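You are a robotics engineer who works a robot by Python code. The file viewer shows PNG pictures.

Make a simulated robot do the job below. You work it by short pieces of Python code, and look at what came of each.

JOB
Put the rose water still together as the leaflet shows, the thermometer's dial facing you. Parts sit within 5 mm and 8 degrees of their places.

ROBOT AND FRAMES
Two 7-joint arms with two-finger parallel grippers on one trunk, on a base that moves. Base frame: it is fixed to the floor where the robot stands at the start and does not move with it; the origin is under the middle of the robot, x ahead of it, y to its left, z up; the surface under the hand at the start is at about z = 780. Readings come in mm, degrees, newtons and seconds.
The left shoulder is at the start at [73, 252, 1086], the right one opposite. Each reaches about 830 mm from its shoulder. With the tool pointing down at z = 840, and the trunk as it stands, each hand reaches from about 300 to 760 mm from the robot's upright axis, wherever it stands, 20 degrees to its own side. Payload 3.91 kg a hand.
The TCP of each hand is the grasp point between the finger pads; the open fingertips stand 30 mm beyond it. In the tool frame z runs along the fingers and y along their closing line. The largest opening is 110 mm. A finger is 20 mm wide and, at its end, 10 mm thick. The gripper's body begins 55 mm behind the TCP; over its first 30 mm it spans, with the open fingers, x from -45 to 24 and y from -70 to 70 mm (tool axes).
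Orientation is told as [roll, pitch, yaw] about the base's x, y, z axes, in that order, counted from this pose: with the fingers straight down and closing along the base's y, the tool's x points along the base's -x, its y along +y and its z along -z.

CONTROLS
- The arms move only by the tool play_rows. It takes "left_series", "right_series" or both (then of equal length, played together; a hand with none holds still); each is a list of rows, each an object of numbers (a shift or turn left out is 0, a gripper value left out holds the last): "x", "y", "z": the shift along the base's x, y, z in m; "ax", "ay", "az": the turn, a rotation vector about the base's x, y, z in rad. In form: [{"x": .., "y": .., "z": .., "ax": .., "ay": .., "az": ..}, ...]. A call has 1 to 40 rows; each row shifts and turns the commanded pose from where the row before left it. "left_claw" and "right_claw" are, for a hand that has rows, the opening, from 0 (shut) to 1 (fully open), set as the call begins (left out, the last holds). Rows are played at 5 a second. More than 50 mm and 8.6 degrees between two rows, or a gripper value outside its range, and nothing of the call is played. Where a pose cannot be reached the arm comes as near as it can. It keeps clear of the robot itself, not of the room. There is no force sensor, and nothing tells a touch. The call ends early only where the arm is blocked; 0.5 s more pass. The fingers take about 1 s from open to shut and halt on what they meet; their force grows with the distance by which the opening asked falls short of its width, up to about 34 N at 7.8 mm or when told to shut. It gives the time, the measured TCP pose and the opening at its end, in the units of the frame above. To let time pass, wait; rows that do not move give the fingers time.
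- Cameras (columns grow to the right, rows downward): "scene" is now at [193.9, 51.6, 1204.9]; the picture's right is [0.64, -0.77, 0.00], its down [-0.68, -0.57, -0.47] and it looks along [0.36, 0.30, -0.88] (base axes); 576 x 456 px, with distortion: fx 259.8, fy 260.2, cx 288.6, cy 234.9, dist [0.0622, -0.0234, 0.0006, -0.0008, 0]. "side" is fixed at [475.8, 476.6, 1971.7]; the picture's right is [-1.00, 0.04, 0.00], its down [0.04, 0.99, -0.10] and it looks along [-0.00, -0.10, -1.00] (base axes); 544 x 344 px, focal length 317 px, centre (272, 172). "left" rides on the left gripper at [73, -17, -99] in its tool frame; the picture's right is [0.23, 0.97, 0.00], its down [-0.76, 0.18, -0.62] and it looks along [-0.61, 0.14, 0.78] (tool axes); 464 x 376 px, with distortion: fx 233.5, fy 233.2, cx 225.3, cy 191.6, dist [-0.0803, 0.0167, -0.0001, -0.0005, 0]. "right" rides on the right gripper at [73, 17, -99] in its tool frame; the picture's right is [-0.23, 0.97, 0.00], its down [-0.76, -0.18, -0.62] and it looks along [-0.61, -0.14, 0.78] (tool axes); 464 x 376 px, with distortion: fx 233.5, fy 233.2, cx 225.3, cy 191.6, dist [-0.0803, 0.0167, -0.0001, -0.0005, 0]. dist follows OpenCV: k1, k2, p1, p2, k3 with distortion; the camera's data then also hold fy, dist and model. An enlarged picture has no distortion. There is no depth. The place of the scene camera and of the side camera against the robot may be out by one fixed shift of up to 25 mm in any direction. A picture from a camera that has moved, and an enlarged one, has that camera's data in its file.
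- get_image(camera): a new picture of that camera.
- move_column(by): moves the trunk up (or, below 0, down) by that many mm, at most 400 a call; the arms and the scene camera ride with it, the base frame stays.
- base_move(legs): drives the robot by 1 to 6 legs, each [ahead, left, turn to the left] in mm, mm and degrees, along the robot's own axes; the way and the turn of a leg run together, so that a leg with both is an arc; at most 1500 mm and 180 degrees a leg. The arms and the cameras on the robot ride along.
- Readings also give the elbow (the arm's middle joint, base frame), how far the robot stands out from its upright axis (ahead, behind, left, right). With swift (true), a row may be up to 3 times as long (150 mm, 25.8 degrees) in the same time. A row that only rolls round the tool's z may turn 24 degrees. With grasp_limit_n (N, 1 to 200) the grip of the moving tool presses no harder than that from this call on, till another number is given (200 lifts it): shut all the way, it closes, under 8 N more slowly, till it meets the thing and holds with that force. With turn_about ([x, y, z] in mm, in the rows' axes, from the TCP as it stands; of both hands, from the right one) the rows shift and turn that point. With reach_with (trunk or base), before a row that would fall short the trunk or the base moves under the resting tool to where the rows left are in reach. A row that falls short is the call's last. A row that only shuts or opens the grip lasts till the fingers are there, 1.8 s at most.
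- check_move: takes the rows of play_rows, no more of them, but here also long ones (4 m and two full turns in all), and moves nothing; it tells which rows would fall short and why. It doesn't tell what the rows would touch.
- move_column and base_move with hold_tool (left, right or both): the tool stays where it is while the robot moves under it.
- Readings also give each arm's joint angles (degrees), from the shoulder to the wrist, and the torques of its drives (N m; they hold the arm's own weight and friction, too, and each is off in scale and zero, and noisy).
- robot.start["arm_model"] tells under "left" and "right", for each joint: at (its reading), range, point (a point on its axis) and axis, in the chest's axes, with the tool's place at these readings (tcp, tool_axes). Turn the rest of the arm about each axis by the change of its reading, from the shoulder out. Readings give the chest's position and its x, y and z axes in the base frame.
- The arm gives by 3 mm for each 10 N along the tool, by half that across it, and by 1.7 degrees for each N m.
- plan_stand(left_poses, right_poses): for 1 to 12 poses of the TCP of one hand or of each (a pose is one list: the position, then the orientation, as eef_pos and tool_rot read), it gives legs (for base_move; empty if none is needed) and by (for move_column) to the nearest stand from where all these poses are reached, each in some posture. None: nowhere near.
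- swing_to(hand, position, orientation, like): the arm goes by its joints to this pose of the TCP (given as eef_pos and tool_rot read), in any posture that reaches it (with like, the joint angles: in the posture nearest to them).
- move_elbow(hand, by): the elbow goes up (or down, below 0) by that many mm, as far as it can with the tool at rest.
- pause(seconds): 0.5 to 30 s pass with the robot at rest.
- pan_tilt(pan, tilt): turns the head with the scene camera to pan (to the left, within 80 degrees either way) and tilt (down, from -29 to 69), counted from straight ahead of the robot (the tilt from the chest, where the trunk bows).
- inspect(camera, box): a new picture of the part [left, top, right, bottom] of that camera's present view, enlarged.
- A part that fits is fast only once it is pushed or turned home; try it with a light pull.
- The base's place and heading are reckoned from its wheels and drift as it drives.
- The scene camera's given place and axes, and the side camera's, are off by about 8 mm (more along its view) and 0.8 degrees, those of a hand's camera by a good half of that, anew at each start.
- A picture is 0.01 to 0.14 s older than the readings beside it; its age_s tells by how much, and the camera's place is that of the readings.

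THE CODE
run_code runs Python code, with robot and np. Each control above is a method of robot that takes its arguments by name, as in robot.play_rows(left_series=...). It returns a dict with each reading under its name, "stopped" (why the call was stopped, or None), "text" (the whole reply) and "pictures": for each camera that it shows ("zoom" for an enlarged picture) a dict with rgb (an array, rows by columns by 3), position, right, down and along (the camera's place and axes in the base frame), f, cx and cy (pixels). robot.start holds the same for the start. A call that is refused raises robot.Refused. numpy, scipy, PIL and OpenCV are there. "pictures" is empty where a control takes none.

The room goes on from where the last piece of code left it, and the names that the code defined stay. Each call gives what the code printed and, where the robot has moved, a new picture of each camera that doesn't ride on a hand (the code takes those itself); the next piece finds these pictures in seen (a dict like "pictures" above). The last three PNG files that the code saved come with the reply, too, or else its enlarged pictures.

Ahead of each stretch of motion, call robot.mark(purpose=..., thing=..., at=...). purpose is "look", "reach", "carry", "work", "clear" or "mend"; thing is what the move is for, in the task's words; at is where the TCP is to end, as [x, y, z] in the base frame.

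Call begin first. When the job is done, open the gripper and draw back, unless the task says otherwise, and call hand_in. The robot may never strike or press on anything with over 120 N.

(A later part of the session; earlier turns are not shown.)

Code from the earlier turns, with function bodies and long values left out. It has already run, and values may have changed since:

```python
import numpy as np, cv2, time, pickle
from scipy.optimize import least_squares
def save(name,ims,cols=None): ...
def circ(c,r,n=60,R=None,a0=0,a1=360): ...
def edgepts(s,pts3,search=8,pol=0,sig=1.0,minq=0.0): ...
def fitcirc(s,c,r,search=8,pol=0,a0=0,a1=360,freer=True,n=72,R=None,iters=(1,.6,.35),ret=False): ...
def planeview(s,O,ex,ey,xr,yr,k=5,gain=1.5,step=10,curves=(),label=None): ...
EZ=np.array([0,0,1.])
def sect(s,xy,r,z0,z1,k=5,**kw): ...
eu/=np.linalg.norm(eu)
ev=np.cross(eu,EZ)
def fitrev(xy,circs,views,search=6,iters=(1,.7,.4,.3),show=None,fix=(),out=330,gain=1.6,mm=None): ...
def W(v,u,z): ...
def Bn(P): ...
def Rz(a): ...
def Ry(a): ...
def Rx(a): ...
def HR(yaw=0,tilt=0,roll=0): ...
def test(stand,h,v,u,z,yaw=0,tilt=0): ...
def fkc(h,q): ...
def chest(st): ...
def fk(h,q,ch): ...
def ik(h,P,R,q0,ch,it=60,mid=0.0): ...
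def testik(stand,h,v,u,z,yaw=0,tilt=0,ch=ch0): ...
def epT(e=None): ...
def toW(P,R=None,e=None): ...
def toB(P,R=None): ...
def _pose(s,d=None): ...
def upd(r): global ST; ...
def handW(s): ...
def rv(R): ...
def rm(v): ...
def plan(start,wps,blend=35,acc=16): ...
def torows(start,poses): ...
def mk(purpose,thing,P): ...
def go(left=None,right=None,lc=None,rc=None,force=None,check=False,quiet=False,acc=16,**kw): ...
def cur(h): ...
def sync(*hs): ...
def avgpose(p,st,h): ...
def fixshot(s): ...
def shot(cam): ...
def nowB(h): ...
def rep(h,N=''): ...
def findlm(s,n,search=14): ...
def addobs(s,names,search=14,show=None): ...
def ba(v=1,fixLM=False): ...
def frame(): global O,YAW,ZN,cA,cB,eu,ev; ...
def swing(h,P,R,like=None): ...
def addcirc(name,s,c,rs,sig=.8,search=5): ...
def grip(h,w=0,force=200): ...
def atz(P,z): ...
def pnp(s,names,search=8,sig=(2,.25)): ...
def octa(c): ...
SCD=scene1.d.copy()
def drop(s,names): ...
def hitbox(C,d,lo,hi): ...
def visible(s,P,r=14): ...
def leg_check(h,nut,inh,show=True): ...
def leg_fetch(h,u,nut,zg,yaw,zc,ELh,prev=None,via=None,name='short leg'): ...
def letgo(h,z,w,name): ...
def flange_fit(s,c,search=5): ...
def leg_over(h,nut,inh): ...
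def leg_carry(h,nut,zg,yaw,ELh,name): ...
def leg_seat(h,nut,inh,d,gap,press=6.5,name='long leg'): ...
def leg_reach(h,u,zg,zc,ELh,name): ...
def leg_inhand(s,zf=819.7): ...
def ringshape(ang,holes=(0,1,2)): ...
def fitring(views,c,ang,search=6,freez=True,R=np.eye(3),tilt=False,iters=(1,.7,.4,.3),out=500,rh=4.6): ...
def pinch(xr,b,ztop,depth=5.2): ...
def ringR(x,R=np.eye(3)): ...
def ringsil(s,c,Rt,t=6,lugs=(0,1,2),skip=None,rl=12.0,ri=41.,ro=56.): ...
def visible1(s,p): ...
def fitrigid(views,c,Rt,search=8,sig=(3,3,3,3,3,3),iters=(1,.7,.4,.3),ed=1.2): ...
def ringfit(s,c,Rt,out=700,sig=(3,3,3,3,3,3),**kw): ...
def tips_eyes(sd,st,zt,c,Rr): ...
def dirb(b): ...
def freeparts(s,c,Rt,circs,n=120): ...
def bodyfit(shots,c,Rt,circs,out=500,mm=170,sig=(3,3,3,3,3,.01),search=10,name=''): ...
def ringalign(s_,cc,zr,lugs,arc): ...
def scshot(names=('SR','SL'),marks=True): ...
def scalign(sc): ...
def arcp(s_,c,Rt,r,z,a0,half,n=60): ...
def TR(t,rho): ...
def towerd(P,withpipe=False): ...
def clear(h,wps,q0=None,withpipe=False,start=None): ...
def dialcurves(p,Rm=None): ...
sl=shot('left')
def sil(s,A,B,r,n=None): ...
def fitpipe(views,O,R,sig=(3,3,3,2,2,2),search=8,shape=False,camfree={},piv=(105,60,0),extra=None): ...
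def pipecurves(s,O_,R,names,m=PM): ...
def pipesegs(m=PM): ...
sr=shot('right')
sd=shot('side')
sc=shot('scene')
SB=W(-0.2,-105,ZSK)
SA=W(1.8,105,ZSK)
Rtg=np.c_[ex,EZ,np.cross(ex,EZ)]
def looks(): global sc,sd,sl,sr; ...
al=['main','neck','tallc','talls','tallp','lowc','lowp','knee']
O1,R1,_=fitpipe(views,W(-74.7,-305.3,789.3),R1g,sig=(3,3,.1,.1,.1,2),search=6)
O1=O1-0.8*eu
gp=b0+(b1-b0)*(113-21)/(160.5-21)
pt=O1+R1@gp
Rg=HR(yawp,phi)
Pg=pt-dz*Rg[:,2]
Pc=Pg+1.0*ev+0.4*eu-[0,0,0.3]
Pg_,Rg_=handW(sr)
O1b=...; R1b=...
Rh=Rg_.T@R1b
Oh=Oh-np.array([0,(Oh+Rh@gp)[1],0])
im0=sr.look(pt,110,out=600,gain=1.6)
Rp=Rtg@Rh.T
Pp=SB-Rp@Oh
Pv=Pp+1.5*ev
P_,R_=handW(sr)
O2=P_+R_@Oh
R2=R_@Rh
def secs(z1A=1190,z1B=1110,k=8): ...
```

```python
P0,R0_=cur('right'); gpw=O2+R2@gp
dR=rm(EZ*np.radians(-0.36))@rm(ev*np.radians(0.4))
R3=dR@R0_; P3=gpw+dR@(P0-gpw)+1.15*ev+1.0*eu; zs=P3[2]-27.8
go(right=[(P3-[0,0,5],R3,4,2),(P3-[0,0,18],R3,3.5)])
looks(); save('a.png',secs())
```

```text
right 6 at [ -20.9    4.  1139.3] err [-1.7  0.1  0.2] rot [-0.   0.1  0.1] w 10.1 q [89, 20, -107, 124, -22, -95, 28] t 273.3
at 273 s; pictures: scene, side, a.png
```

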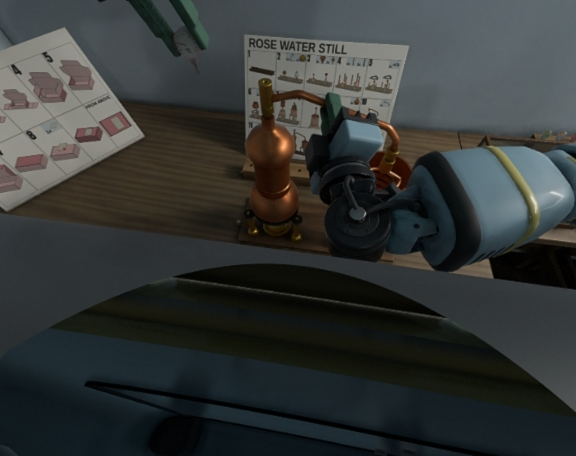

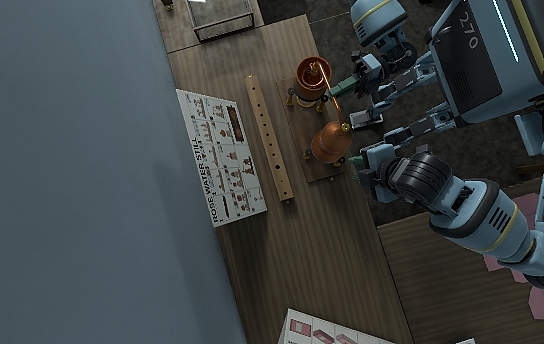

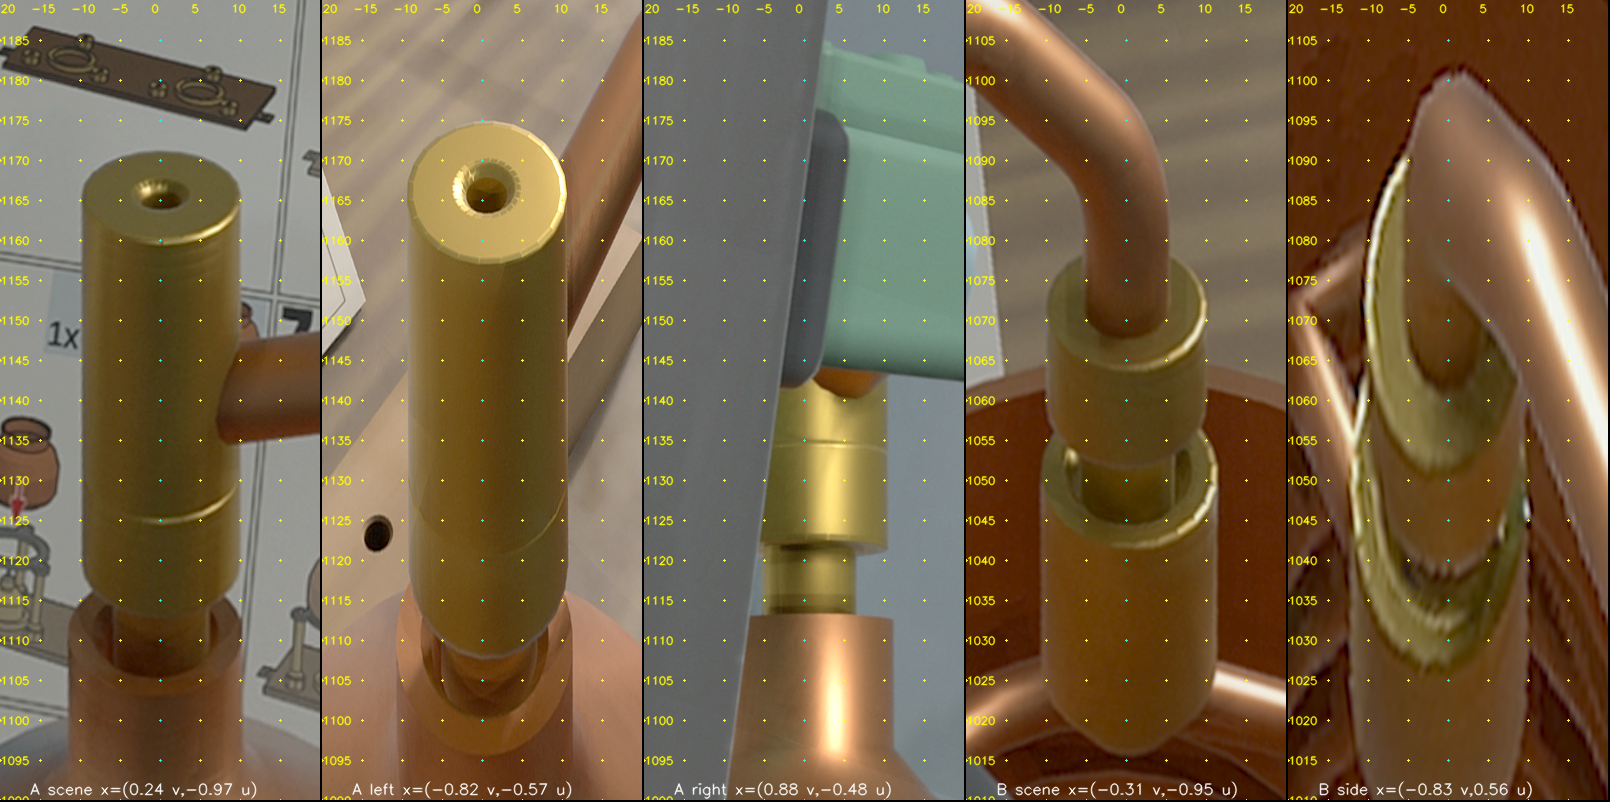

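```python
P4=cur('right')[0]
go(right=[(P4-[0,0,12.8],None,3)])
looks(); save('a.png',secs())
```

```text
right 5 at [ -21.4    3.8 1129.8] err [-2.1 -0.3  3.6] rot [ 0.1 -0.3 -0.1] w 10.1 q [88, 20, -108, 122, -23, -94, 29] t 274.5
at 275 s; pictures: scene, side, a.png
```

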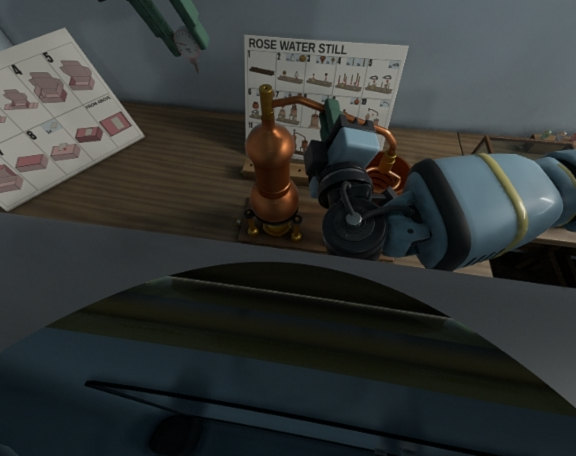

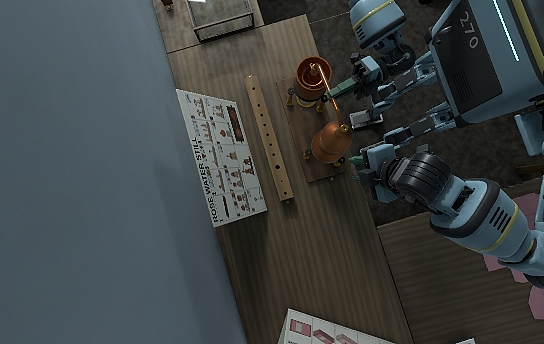

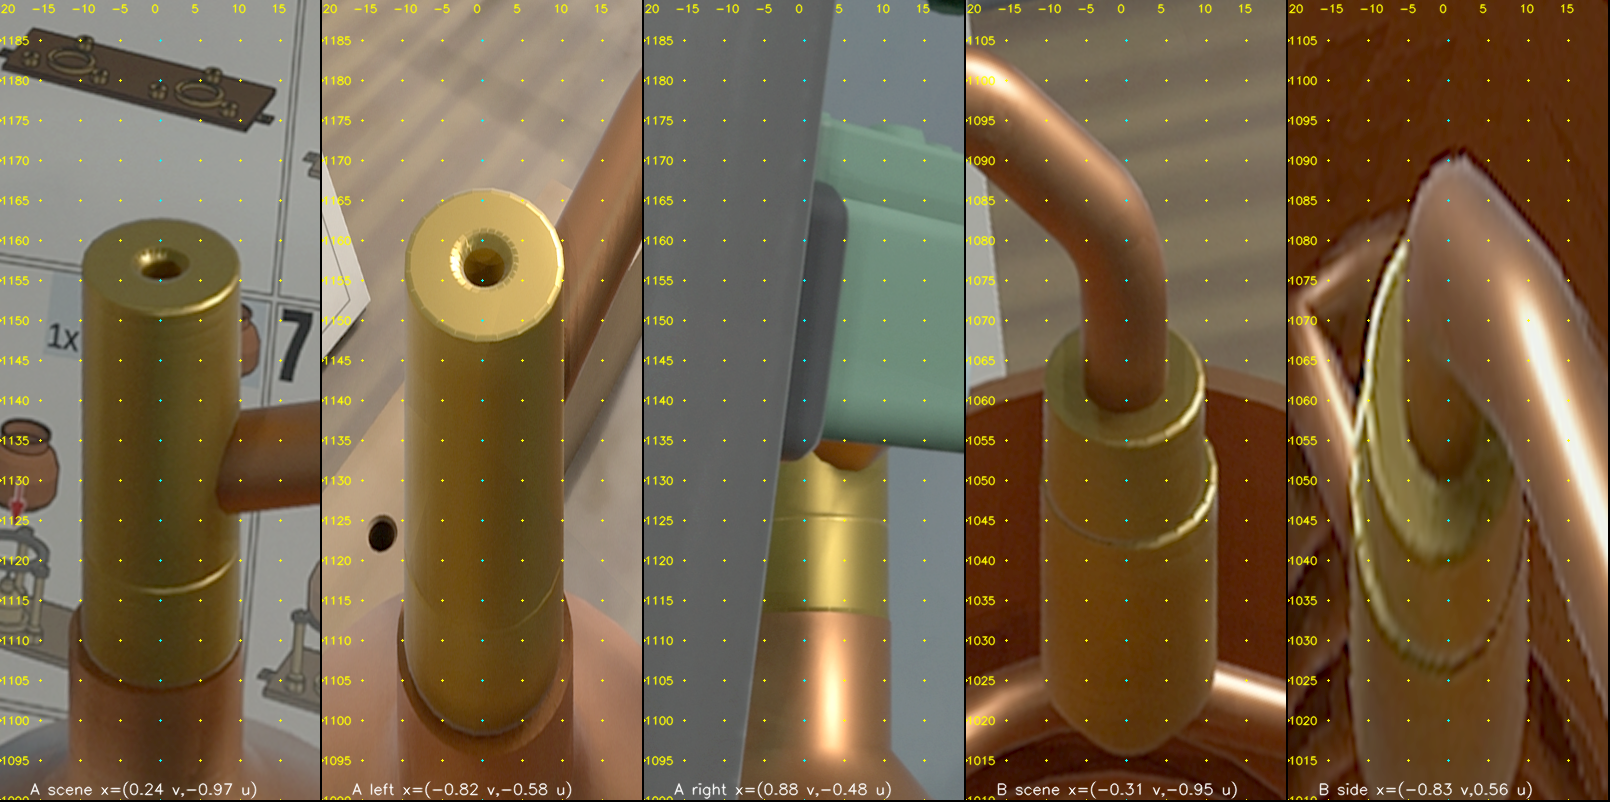

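```python
P5,R5=cur('right'); P5=P5+[0,0,3.4]
Pb=P5-R5[:,2]*70; Pe=Pb-35*ev-95*eu
r=go(right=[(P5,None,4),(Pb,None,25,25),(Pe,None,35)],check=True)
mk('clear','pipe',Pe)
go(right=[(P5,None,4)],rc=36,quiet=True)
go(right=[(Pb,None,25,25),(Pe,None,35)],acc=12)
looks(); save('a.png',secs())
P_,R_=handW(sl); tc=P_+R_@[0,0,21.5]
save('b.png',[cv2.resize(sr.raw,None,fx=1.3,fy=1.3),sect(sl,tc[:2],25,tc[2]-55,tc[2]+22,k=8,gain=1.5,step=5),sect(sc,tc[:2],25,tc[2]-55,tc[2]+22,k=8,gain=1.6,step=5)])
print(Bn(tc))
```

```text
8 rows; right hand would fall short: row 7, 8 (row 7: joint 4 at its end (1 is at the shoulder); short by 21.0 mm and 0.0 degrees; the last pose is in reach with the trunk moved by -400.0 mm; with reach_with the robot looks for a place from which the rows are in reach)
right 8 at [-113.   -76.9 1121.9] err [ 1.9 31.3 -2.8] rot [-0.1  0.2  0. ] w 35.8 q [77, 34, -109, 144, -39, -101, 19] t 277.0
[  18.83  212.68 1199.53]
at 277 s; pictures: scene, side, a.png, b.png
```

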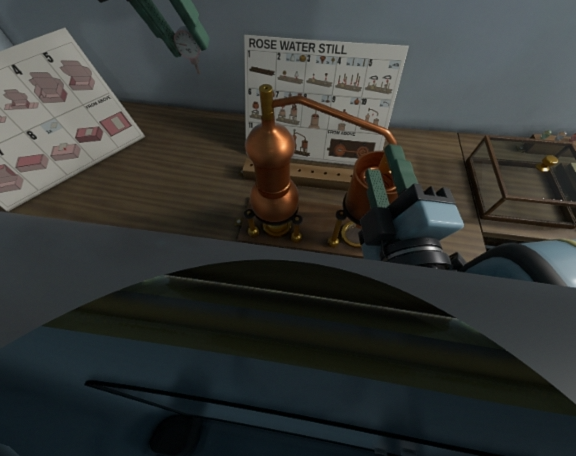

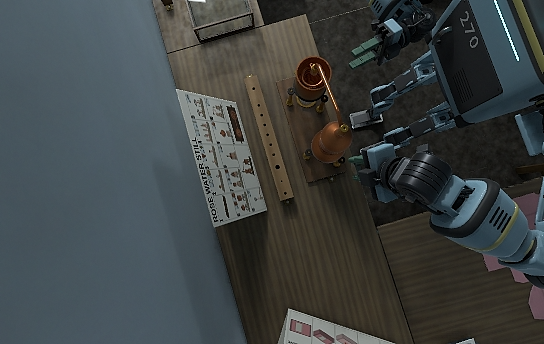

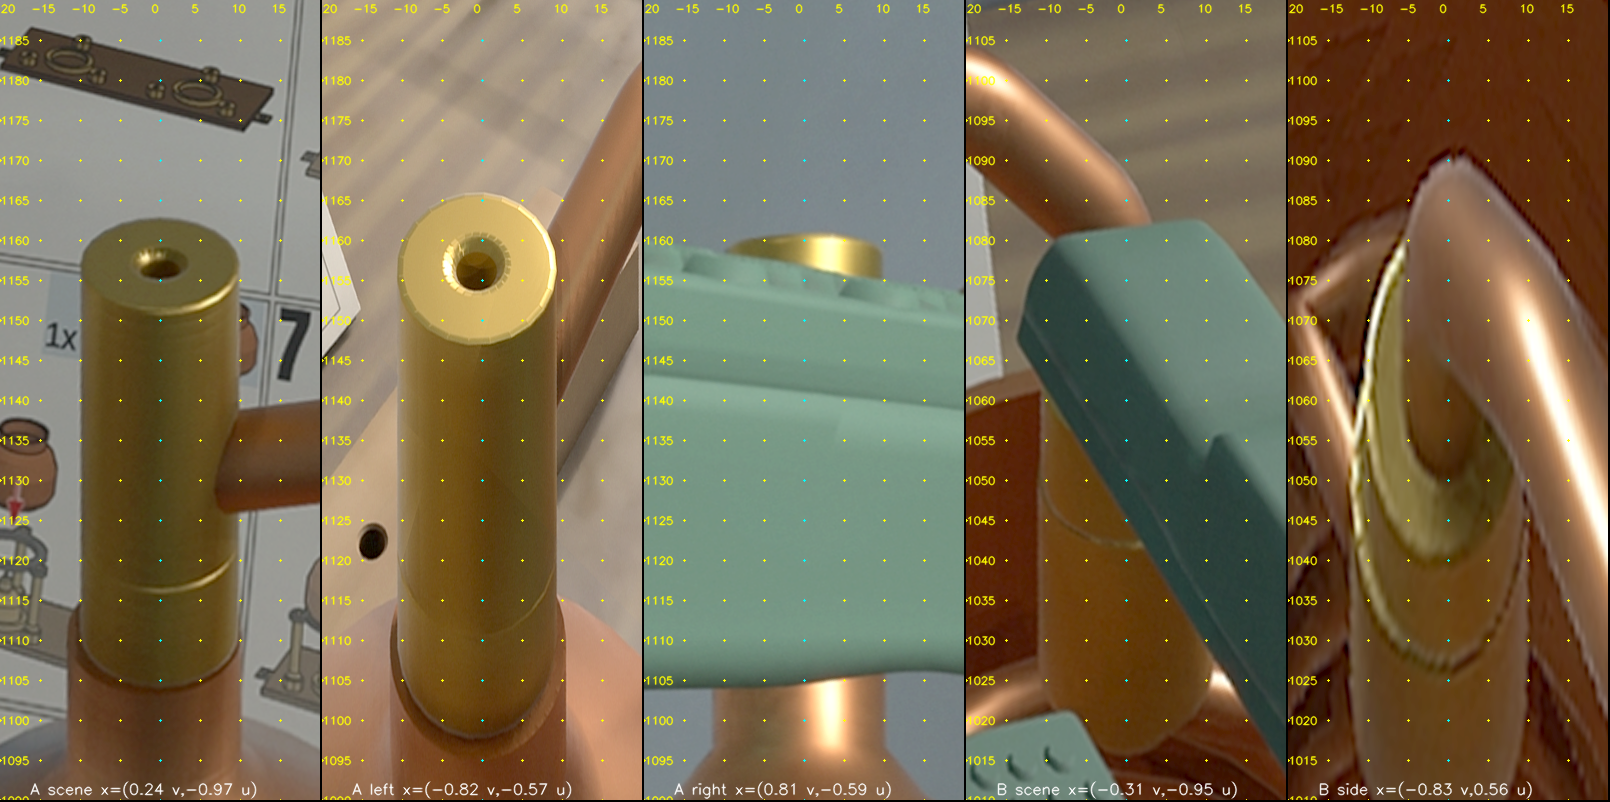

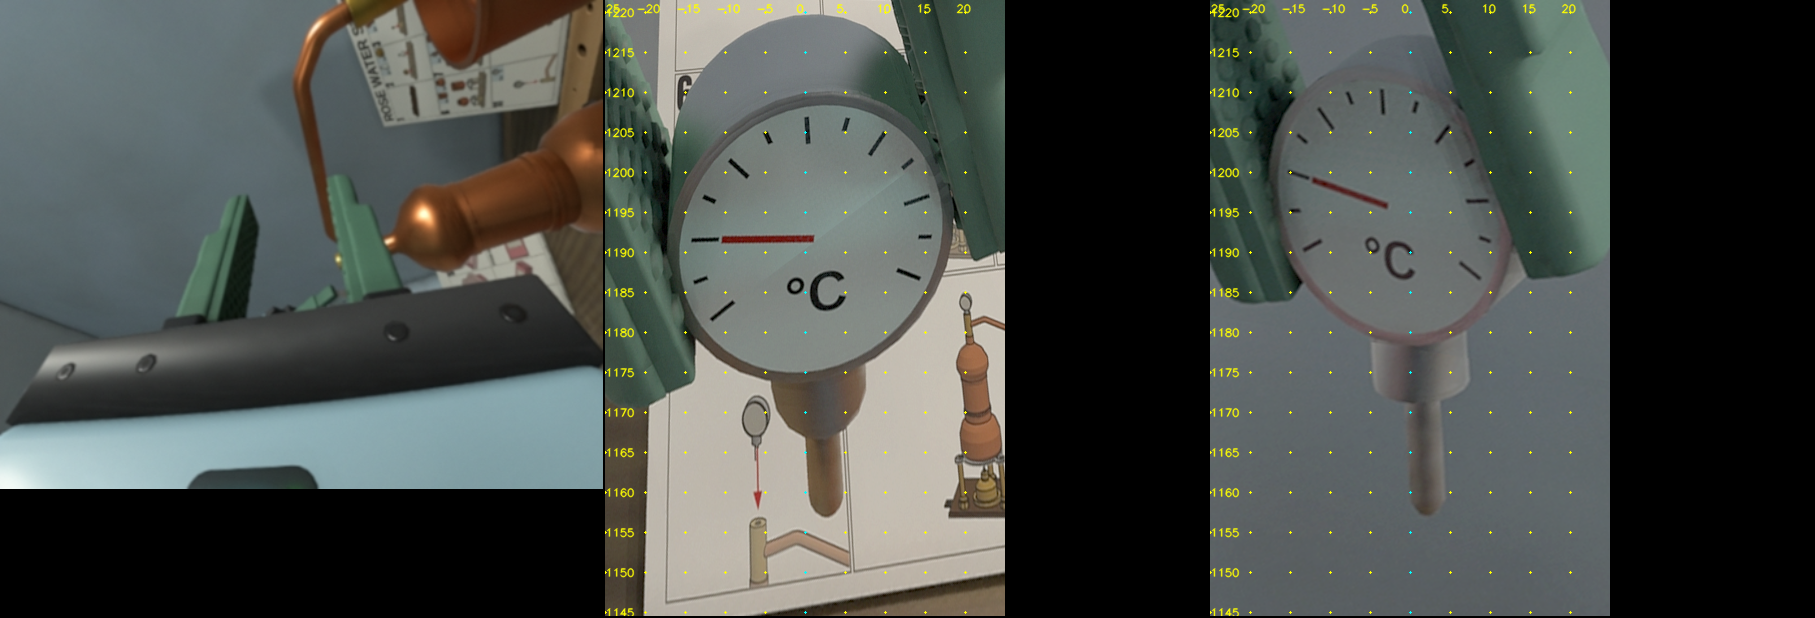

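```python
sync('right')
def thcurves(s,c,R,parts=('face','back','stem','collar')):
    # R: x=left, y=up, z=depth (away from the robot)
    out=[]
    if 'face' in parts: out.append(circ(c-R[:,2]*6.1,15.5,72,R))
    if 'faceL' in parts: out.append(circ(c-R[:,2]*6.1,15.5,50,R,a0=-150,a1=100))
    if 'back' in parts: out.append(circ(c+R[:,2]*6.1,16.9,24,R,a0=55,a1=125))
    if 'stem' in parts: out+=sil(s,c-R[:,1]*(32.5 if s.cam=='left' else 29),c-R[:,1]*39,2.25,n=10)
    if 'collar' in parts: out+=sil(s,c-R[:,1]*21.5,c-R[:,1]*24.5,6,n=8)
    return out
def fitth(views,c,R,sig=(2,2,2,3,3,3),search=10,camfree={}):
    cf=[s for s,_ in views if s.cam in camfree]; d0={id(s):s.d.copy() for s in cf}
    def un(x):
        for i,s in enumerate(cf): s.d=d0[id(s)]+np.r_[x[6+3*i:9+3*i],0,0,0]
        return c+R@x[:3],R@rm(np.radians(x[3:6]))
    x=np.zeros(6+3*len(cf)); sg=np.r_[sig,np.repeat([camfree[s.cam] for s in cf],3)]
    for f in (1,.7,.4,.3,.25):
        c2,R2=un(x); E=[[edgepts(s,k,max(search*f,2)) for k in thcurves(s,c2,R2,n)] for s,n in views]
        def res(x):
            c2,R2=un(x); r=[x/sg]
            for (s,n),Es in zip(views,E):
                ps=s.pose()
                for k,(e,nn,v) in zip(thcurves(s,c2,R2,n),Es): r.append(np.sum((s.proj(k,ps)-e)*nn,1)/np.sqrt(min(len(k),12))/.5)
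            return np.concatenate(r)
        o=least_squares(res,x,loss='soft_l1'); x=o.x
    print('x',x,'\nsd',np.sqrt(np.diag(np.linalg.inv(o.jac.T@o.jac))),'cost %.1f'%(2*o.cost)); return un(x)
Rup=np.c_[eu,EZ,ev]
R_in=rm(ev*np.radians(-2.7))@Rup
vw=[(sl,('face','back','stem','collar')),(sc,('faceL','stem','collar'))]
c_,Rth=fitth(vw,tc-0.5*ev-[0,0,.7],R_in,camfree={'scene':2},search=12)
print(Bn(c_),'rot about v,u,z',[round(np.degrees(rv(Rth@Rup.T))@a,2) for a in (ev,eu,EZ)],'in tool',R_.T@(c_-P_))
ims=[s_.look(c_-[0,0,12],75,out=600,gain=1.5,grid=False,curves=thcurves(s_,c_,Rth,n),pts=[c_-Rth[:,1]*42]) for s_,n in vw]
sc.d=SCD.copy()
xs,i1=fitrev(SA[:2],[(9.8,1157),(4.2,1157)],[(sl,0,None),(sl,1,None),(sc,0,None),(sc,1,None)],show='top',out=300)
print(Bn(np.r_[xs[:2],0]))
for s_ in (sl,sc,sd):
    c,_,q_=fitcirc(s_,atz(np.r_[xs[:2],0],1157.2),9.8,search=10 if s_ is sd else 5,freer=False); print(s_.cam,'top',Bn(c),q_)
save('a.png',ims); save('b.png',i1)
```

```text
x [-0.12 -0.26 -0.   -0.1  -0.11 -0.83 12.34 10.87 -7.72] 
sd [0.04 0.15 0.15 0.18 0.23 0.09 1.17 1.03 0.68] cost 74.3
[  18.33  212.55 1198.58] rot about v,u,z [np.float64(-3.53), np.float64(-0.1), np.float64(-0.1)] in tool [ 0.71  0.13 22.3 ]
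top xy [300.12 295.01] r,z [[9.8, 1156.9], [3.4, 1156.9]] res 0.29
[  2.33 105.15   0.  ]
left top [   2.21  105.47 1157.2 ] 0.2986162822609247
scene top [   1.7   105.14 1157.2 ] 0.1360225255142626
side top [   3.1   105.04 1157.2 ] 0.22508699528287457
at 277 s; pictures: a.png, b.png
```

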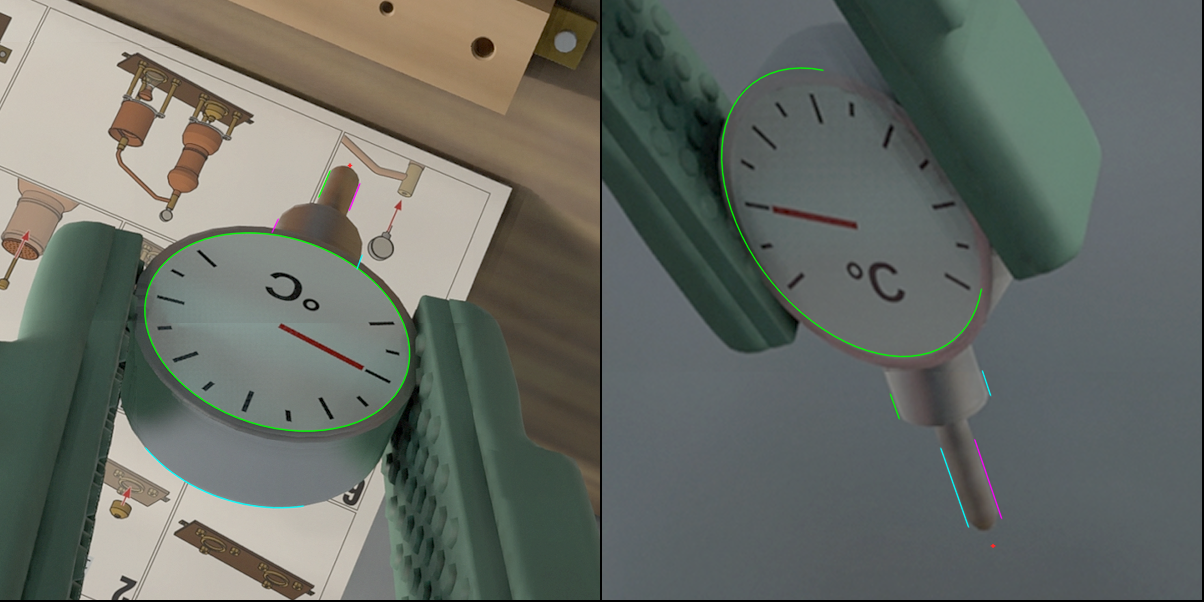

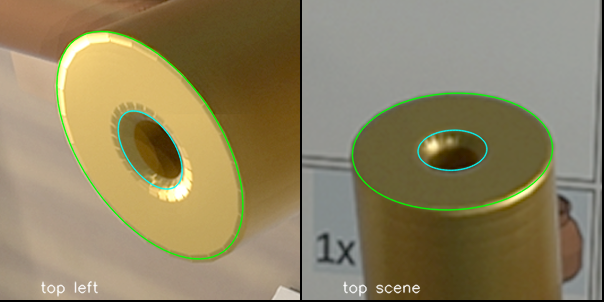

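```python
c_,Rth=fitth(vw[:1],c_,Rth,search=5)
print(Bn(c_),'rot about v,u,z',[round(np.degrees(rv(Rth@Rup.T))@a,2) for a in (ev,eu,EZ)],'in tool',R_.T@(c_-P_))
ims=[planeview(sl,c_-Rth[:,2]*6.1,-Rth[:,0],Rth[:,1],(-20,20),(-20,20),k=14,step=5),planeview(sl,c_,-Rth[:,0],Rth[:,1],(-20,20),(-50,-10),k=14,step=5),planeview(sc,c_,-Rth[:,0],Rth[:,1],(-20,20),(-50,-10),k=14,step=5)]
save('a.png',ims)
```

```text
x [-0.02 -0.06  0.05  0.06 -0.01  0.02] 
sd [0.04 0.16 0.15 0.2  0.23 0.09] cost 9.8
[  18.38  212.53 1198.52] rot about v,u,z [np.float64(-3.51), np.float64(-0.04), np.float64(-0.12)] in tool [ 0.68  0.13 22.38]
at 277 s; pictures: a.png
```

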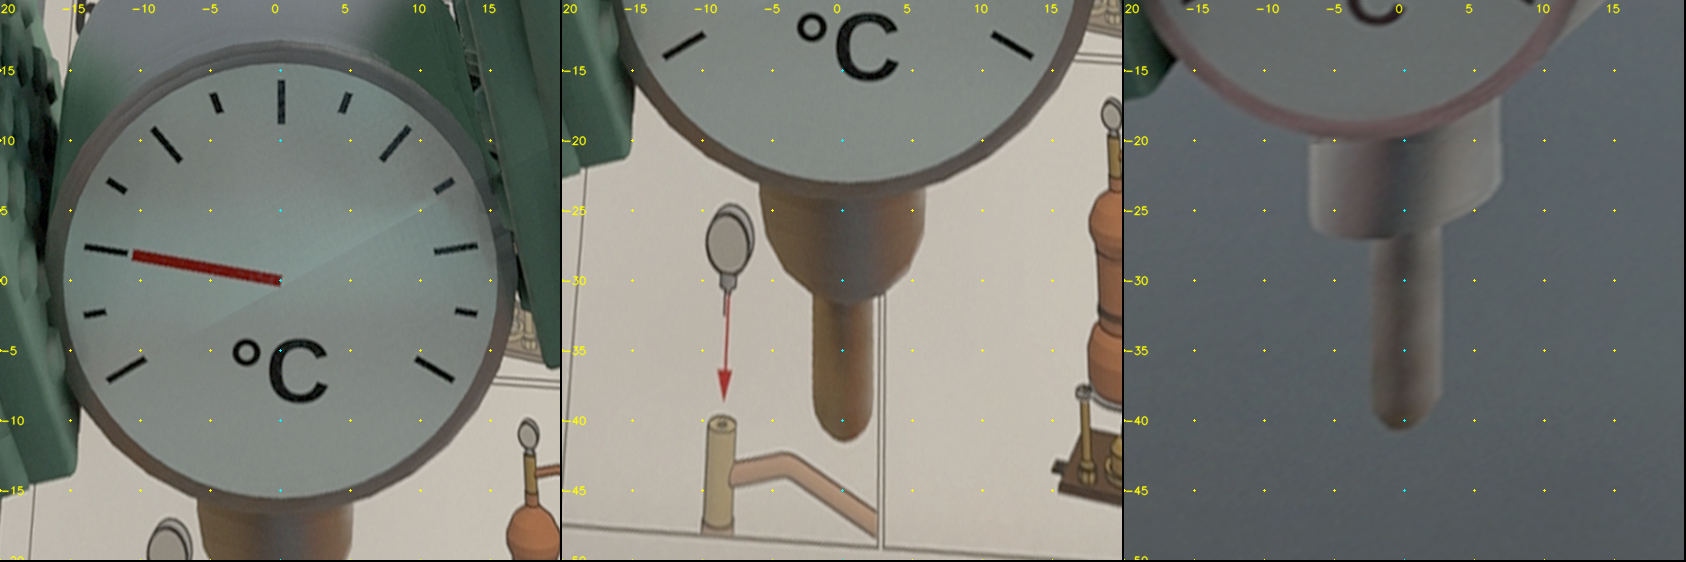

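```python
ch_=R_.T@(c_-P_); Rth_h=R_.T@Rth
Rtp=Rup@Rth_h.T; HOLE=W(2.2,105.35,1157.0); Ptp=HOLE+[0,0,24]-Rtp@ch_+1.6*ev
wp=[(Ptp+[0,0,38]+25*eu,Rtp,30,25),(Ptp+[0,0,24],Rtp,12)]
r=go(left=wp+[(Ptp,Rtp,5)],check=True)
if 'every row is in reach' in r['text']:
    mk('carry','thermometer',Ptp)
    go(left=wp,acc=12)
    looks(); P_,R_=handW(sl); print('dial',Bn(P_+R_@ch_),'tip',Bn(P_+R_@(ch_-40*Rth_h[:,1])))
    def secT(z0=1140,z1=1230):
        ims=[]
        for s_ in (sc,sl,sr):
            C,_=s_.pose(); d_=np.r_[(HOLE-C)[:2],0]; d_/=np.linalg.norm(d_); x_=np.cross(d_,EZ)
            ims.append(sect(s_,HOLE[:2],25,z0,z1,k=10,gain=1.6,step=5,label='%s x=(%.2f v,%.2f u)'%(s_.cam,x_@ev,x_@eu)))
        return ims
    save('a.png',secT())
```

```text
12 rows; every row is in reach
left 7 at [  -2.3  111.2 1226.7] err [-1.7  0.9  0.3] rot [0.1 0.1 0.1] w 32.7 q [126, 33, -100, 100, 106, -75, 68] t 279.0
dial [   2.37  106.69 1205.29] tip [   2.29  106.76 1165.29]
at 279 s; pictures: scene, side, a.png
```

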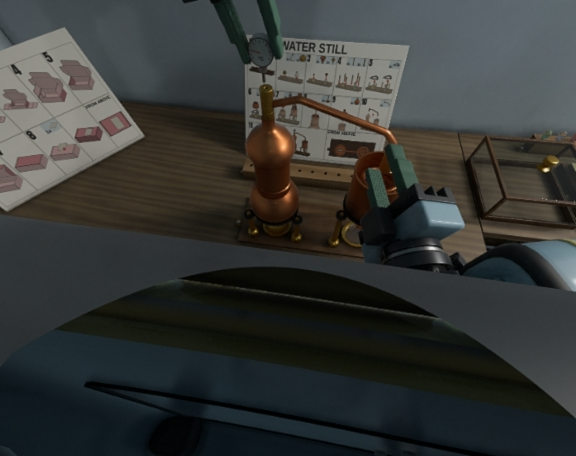

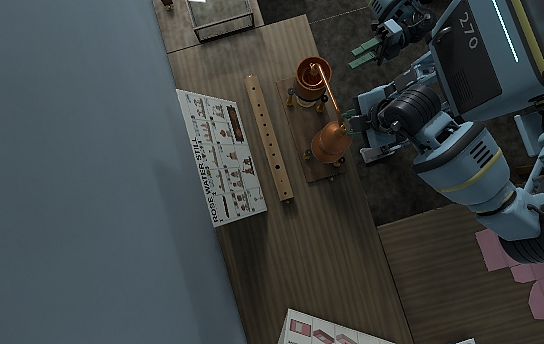

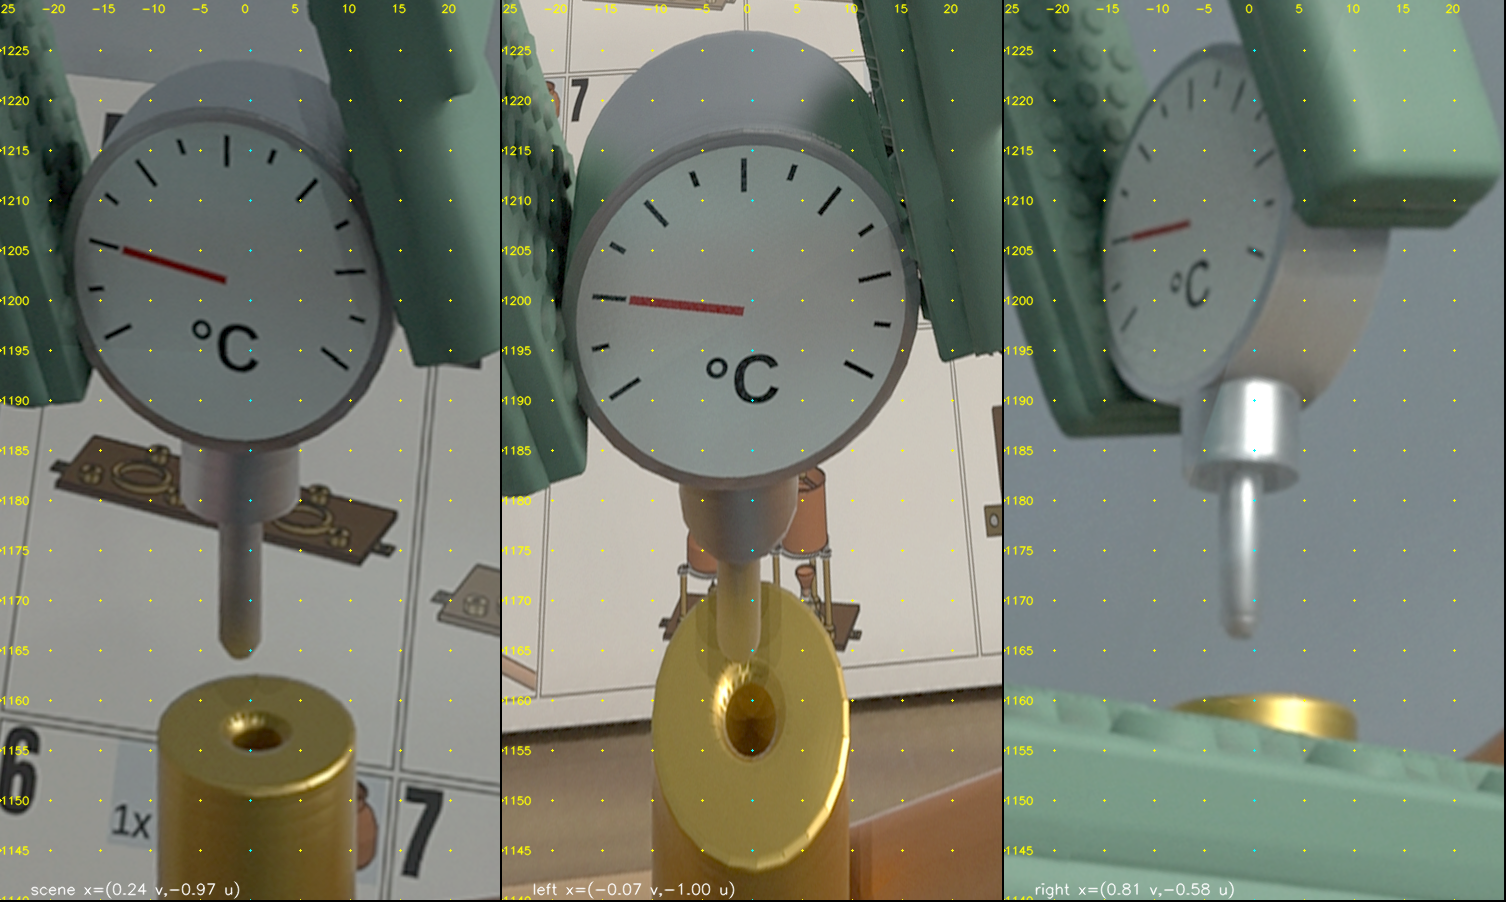

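```python
T=cur('left')[0]+1.3*ev-1.4*eu; z0=T[2]
go(left=[(atz(T,z0-3),None,3,1.5),(atz(T,z0-15),None,3.5)])
looks(); save('a.png',secT())
```

```text
left 5 at [  -1.2  109.5 1212.6] err [-1.8  0.6  1.2] rot [0.2 0.2 0.1] w 32.7 q [124, 33, -100, 101, 104, -74, 69] t 280.4
at 280 s; pictures: scene, side, a.png
```

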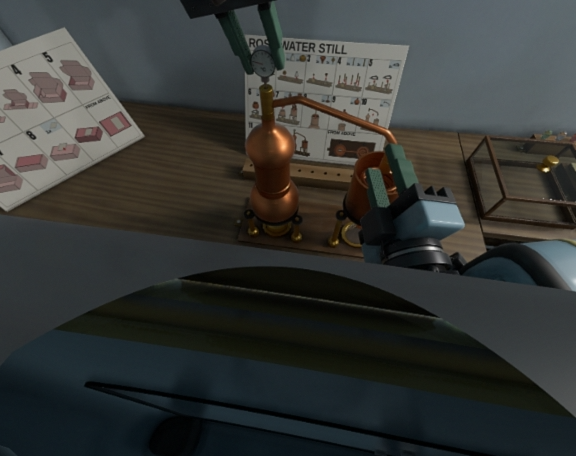

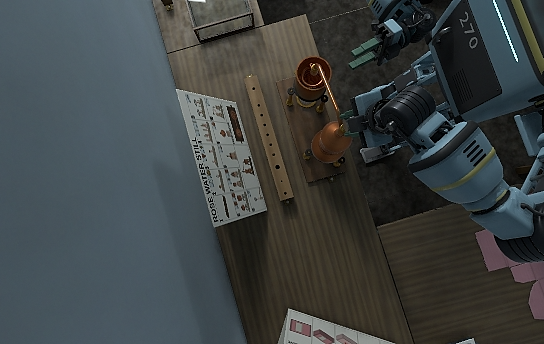

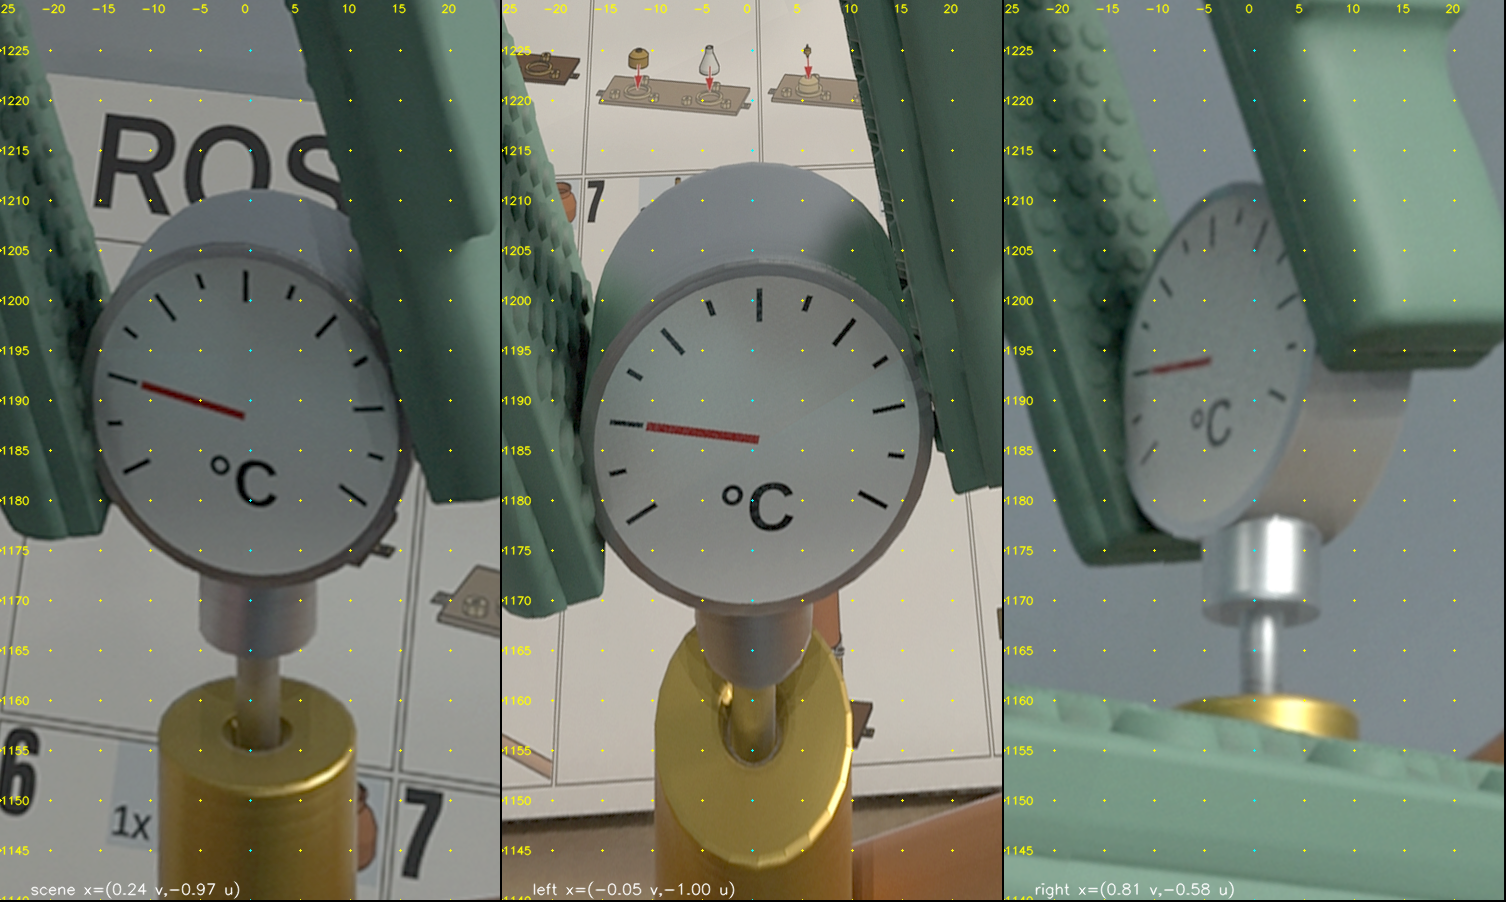

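```python
go(left=[(atz(T,1198.0),None,3)])
looks(); save('a.png',secT(1130,1220))
```

```text
left 5 at [  -1.5  108.8 1202.1] err [-1.9 -0.1  4.1] rot [ 0.1 -0.2 -0.1] w 32.7 q [123, 34, -101, 102, 103, -73, 69] t 281.9
at 282 s; pictures: scene, side, a.png
```

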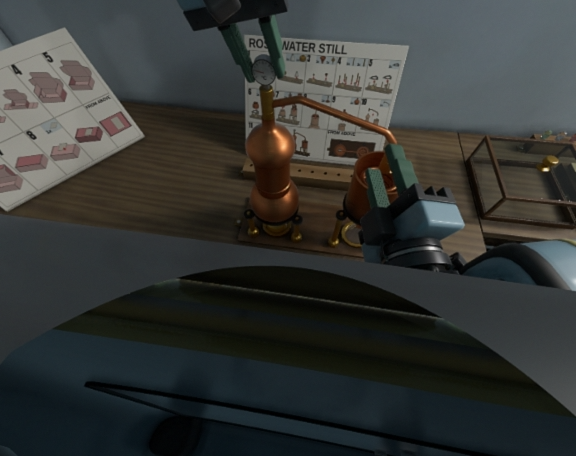

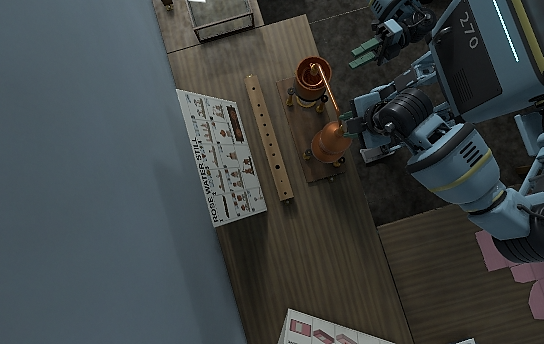

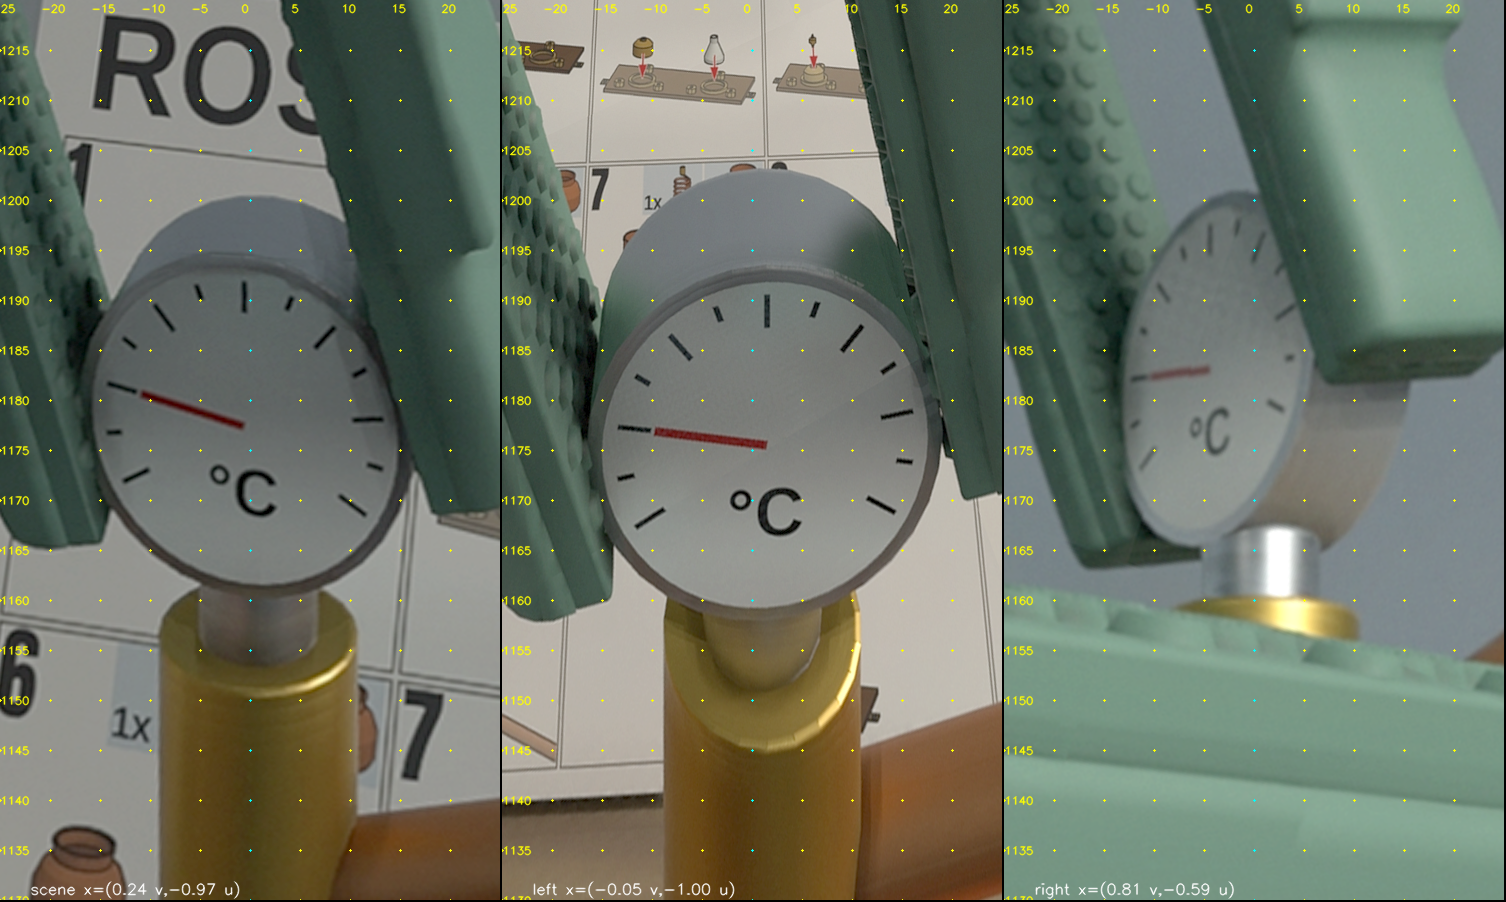

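```python
P6,R6=cur('left'); P6=atz(P6,1201.5); Pb=P6-R6[:,2]*55; Pe=Pb-60*ev+95*eu-[0,0,10]
r=go(left=[(P6,None,4),(Pb,None,22,20),(Pe,None,35)],check=True)
if 'every row is in reach' in r['text']:
    mk('clear','thermometer',Pe)
    go(left=[(P6,None,4)],lc=58,quiet=True)
    go(left=[(Pb,None,22,20),(Pe,None,35)],acc=10)
    looks()
    save('a.png',secT(1120,1210))
    save('b.png',[sc.look(W(0,0,990),520,out=950,gain=1.6,grid=False),sd.look(W(0,0,1000),520,out=950,gain=1.5,grid=False)])
```

```text
8 rows; every row is in reach
left 8 at [ -75.4  215.8 1243.1] err [-2.8  0.3 -0.6] rot [ 0.1 -0.2 -0.1] w 57.9 q [132, 55, -98, 118, 108, -81, 66] t 284.7
at 285 s; pictures: scene, side, a.png, b.png
```

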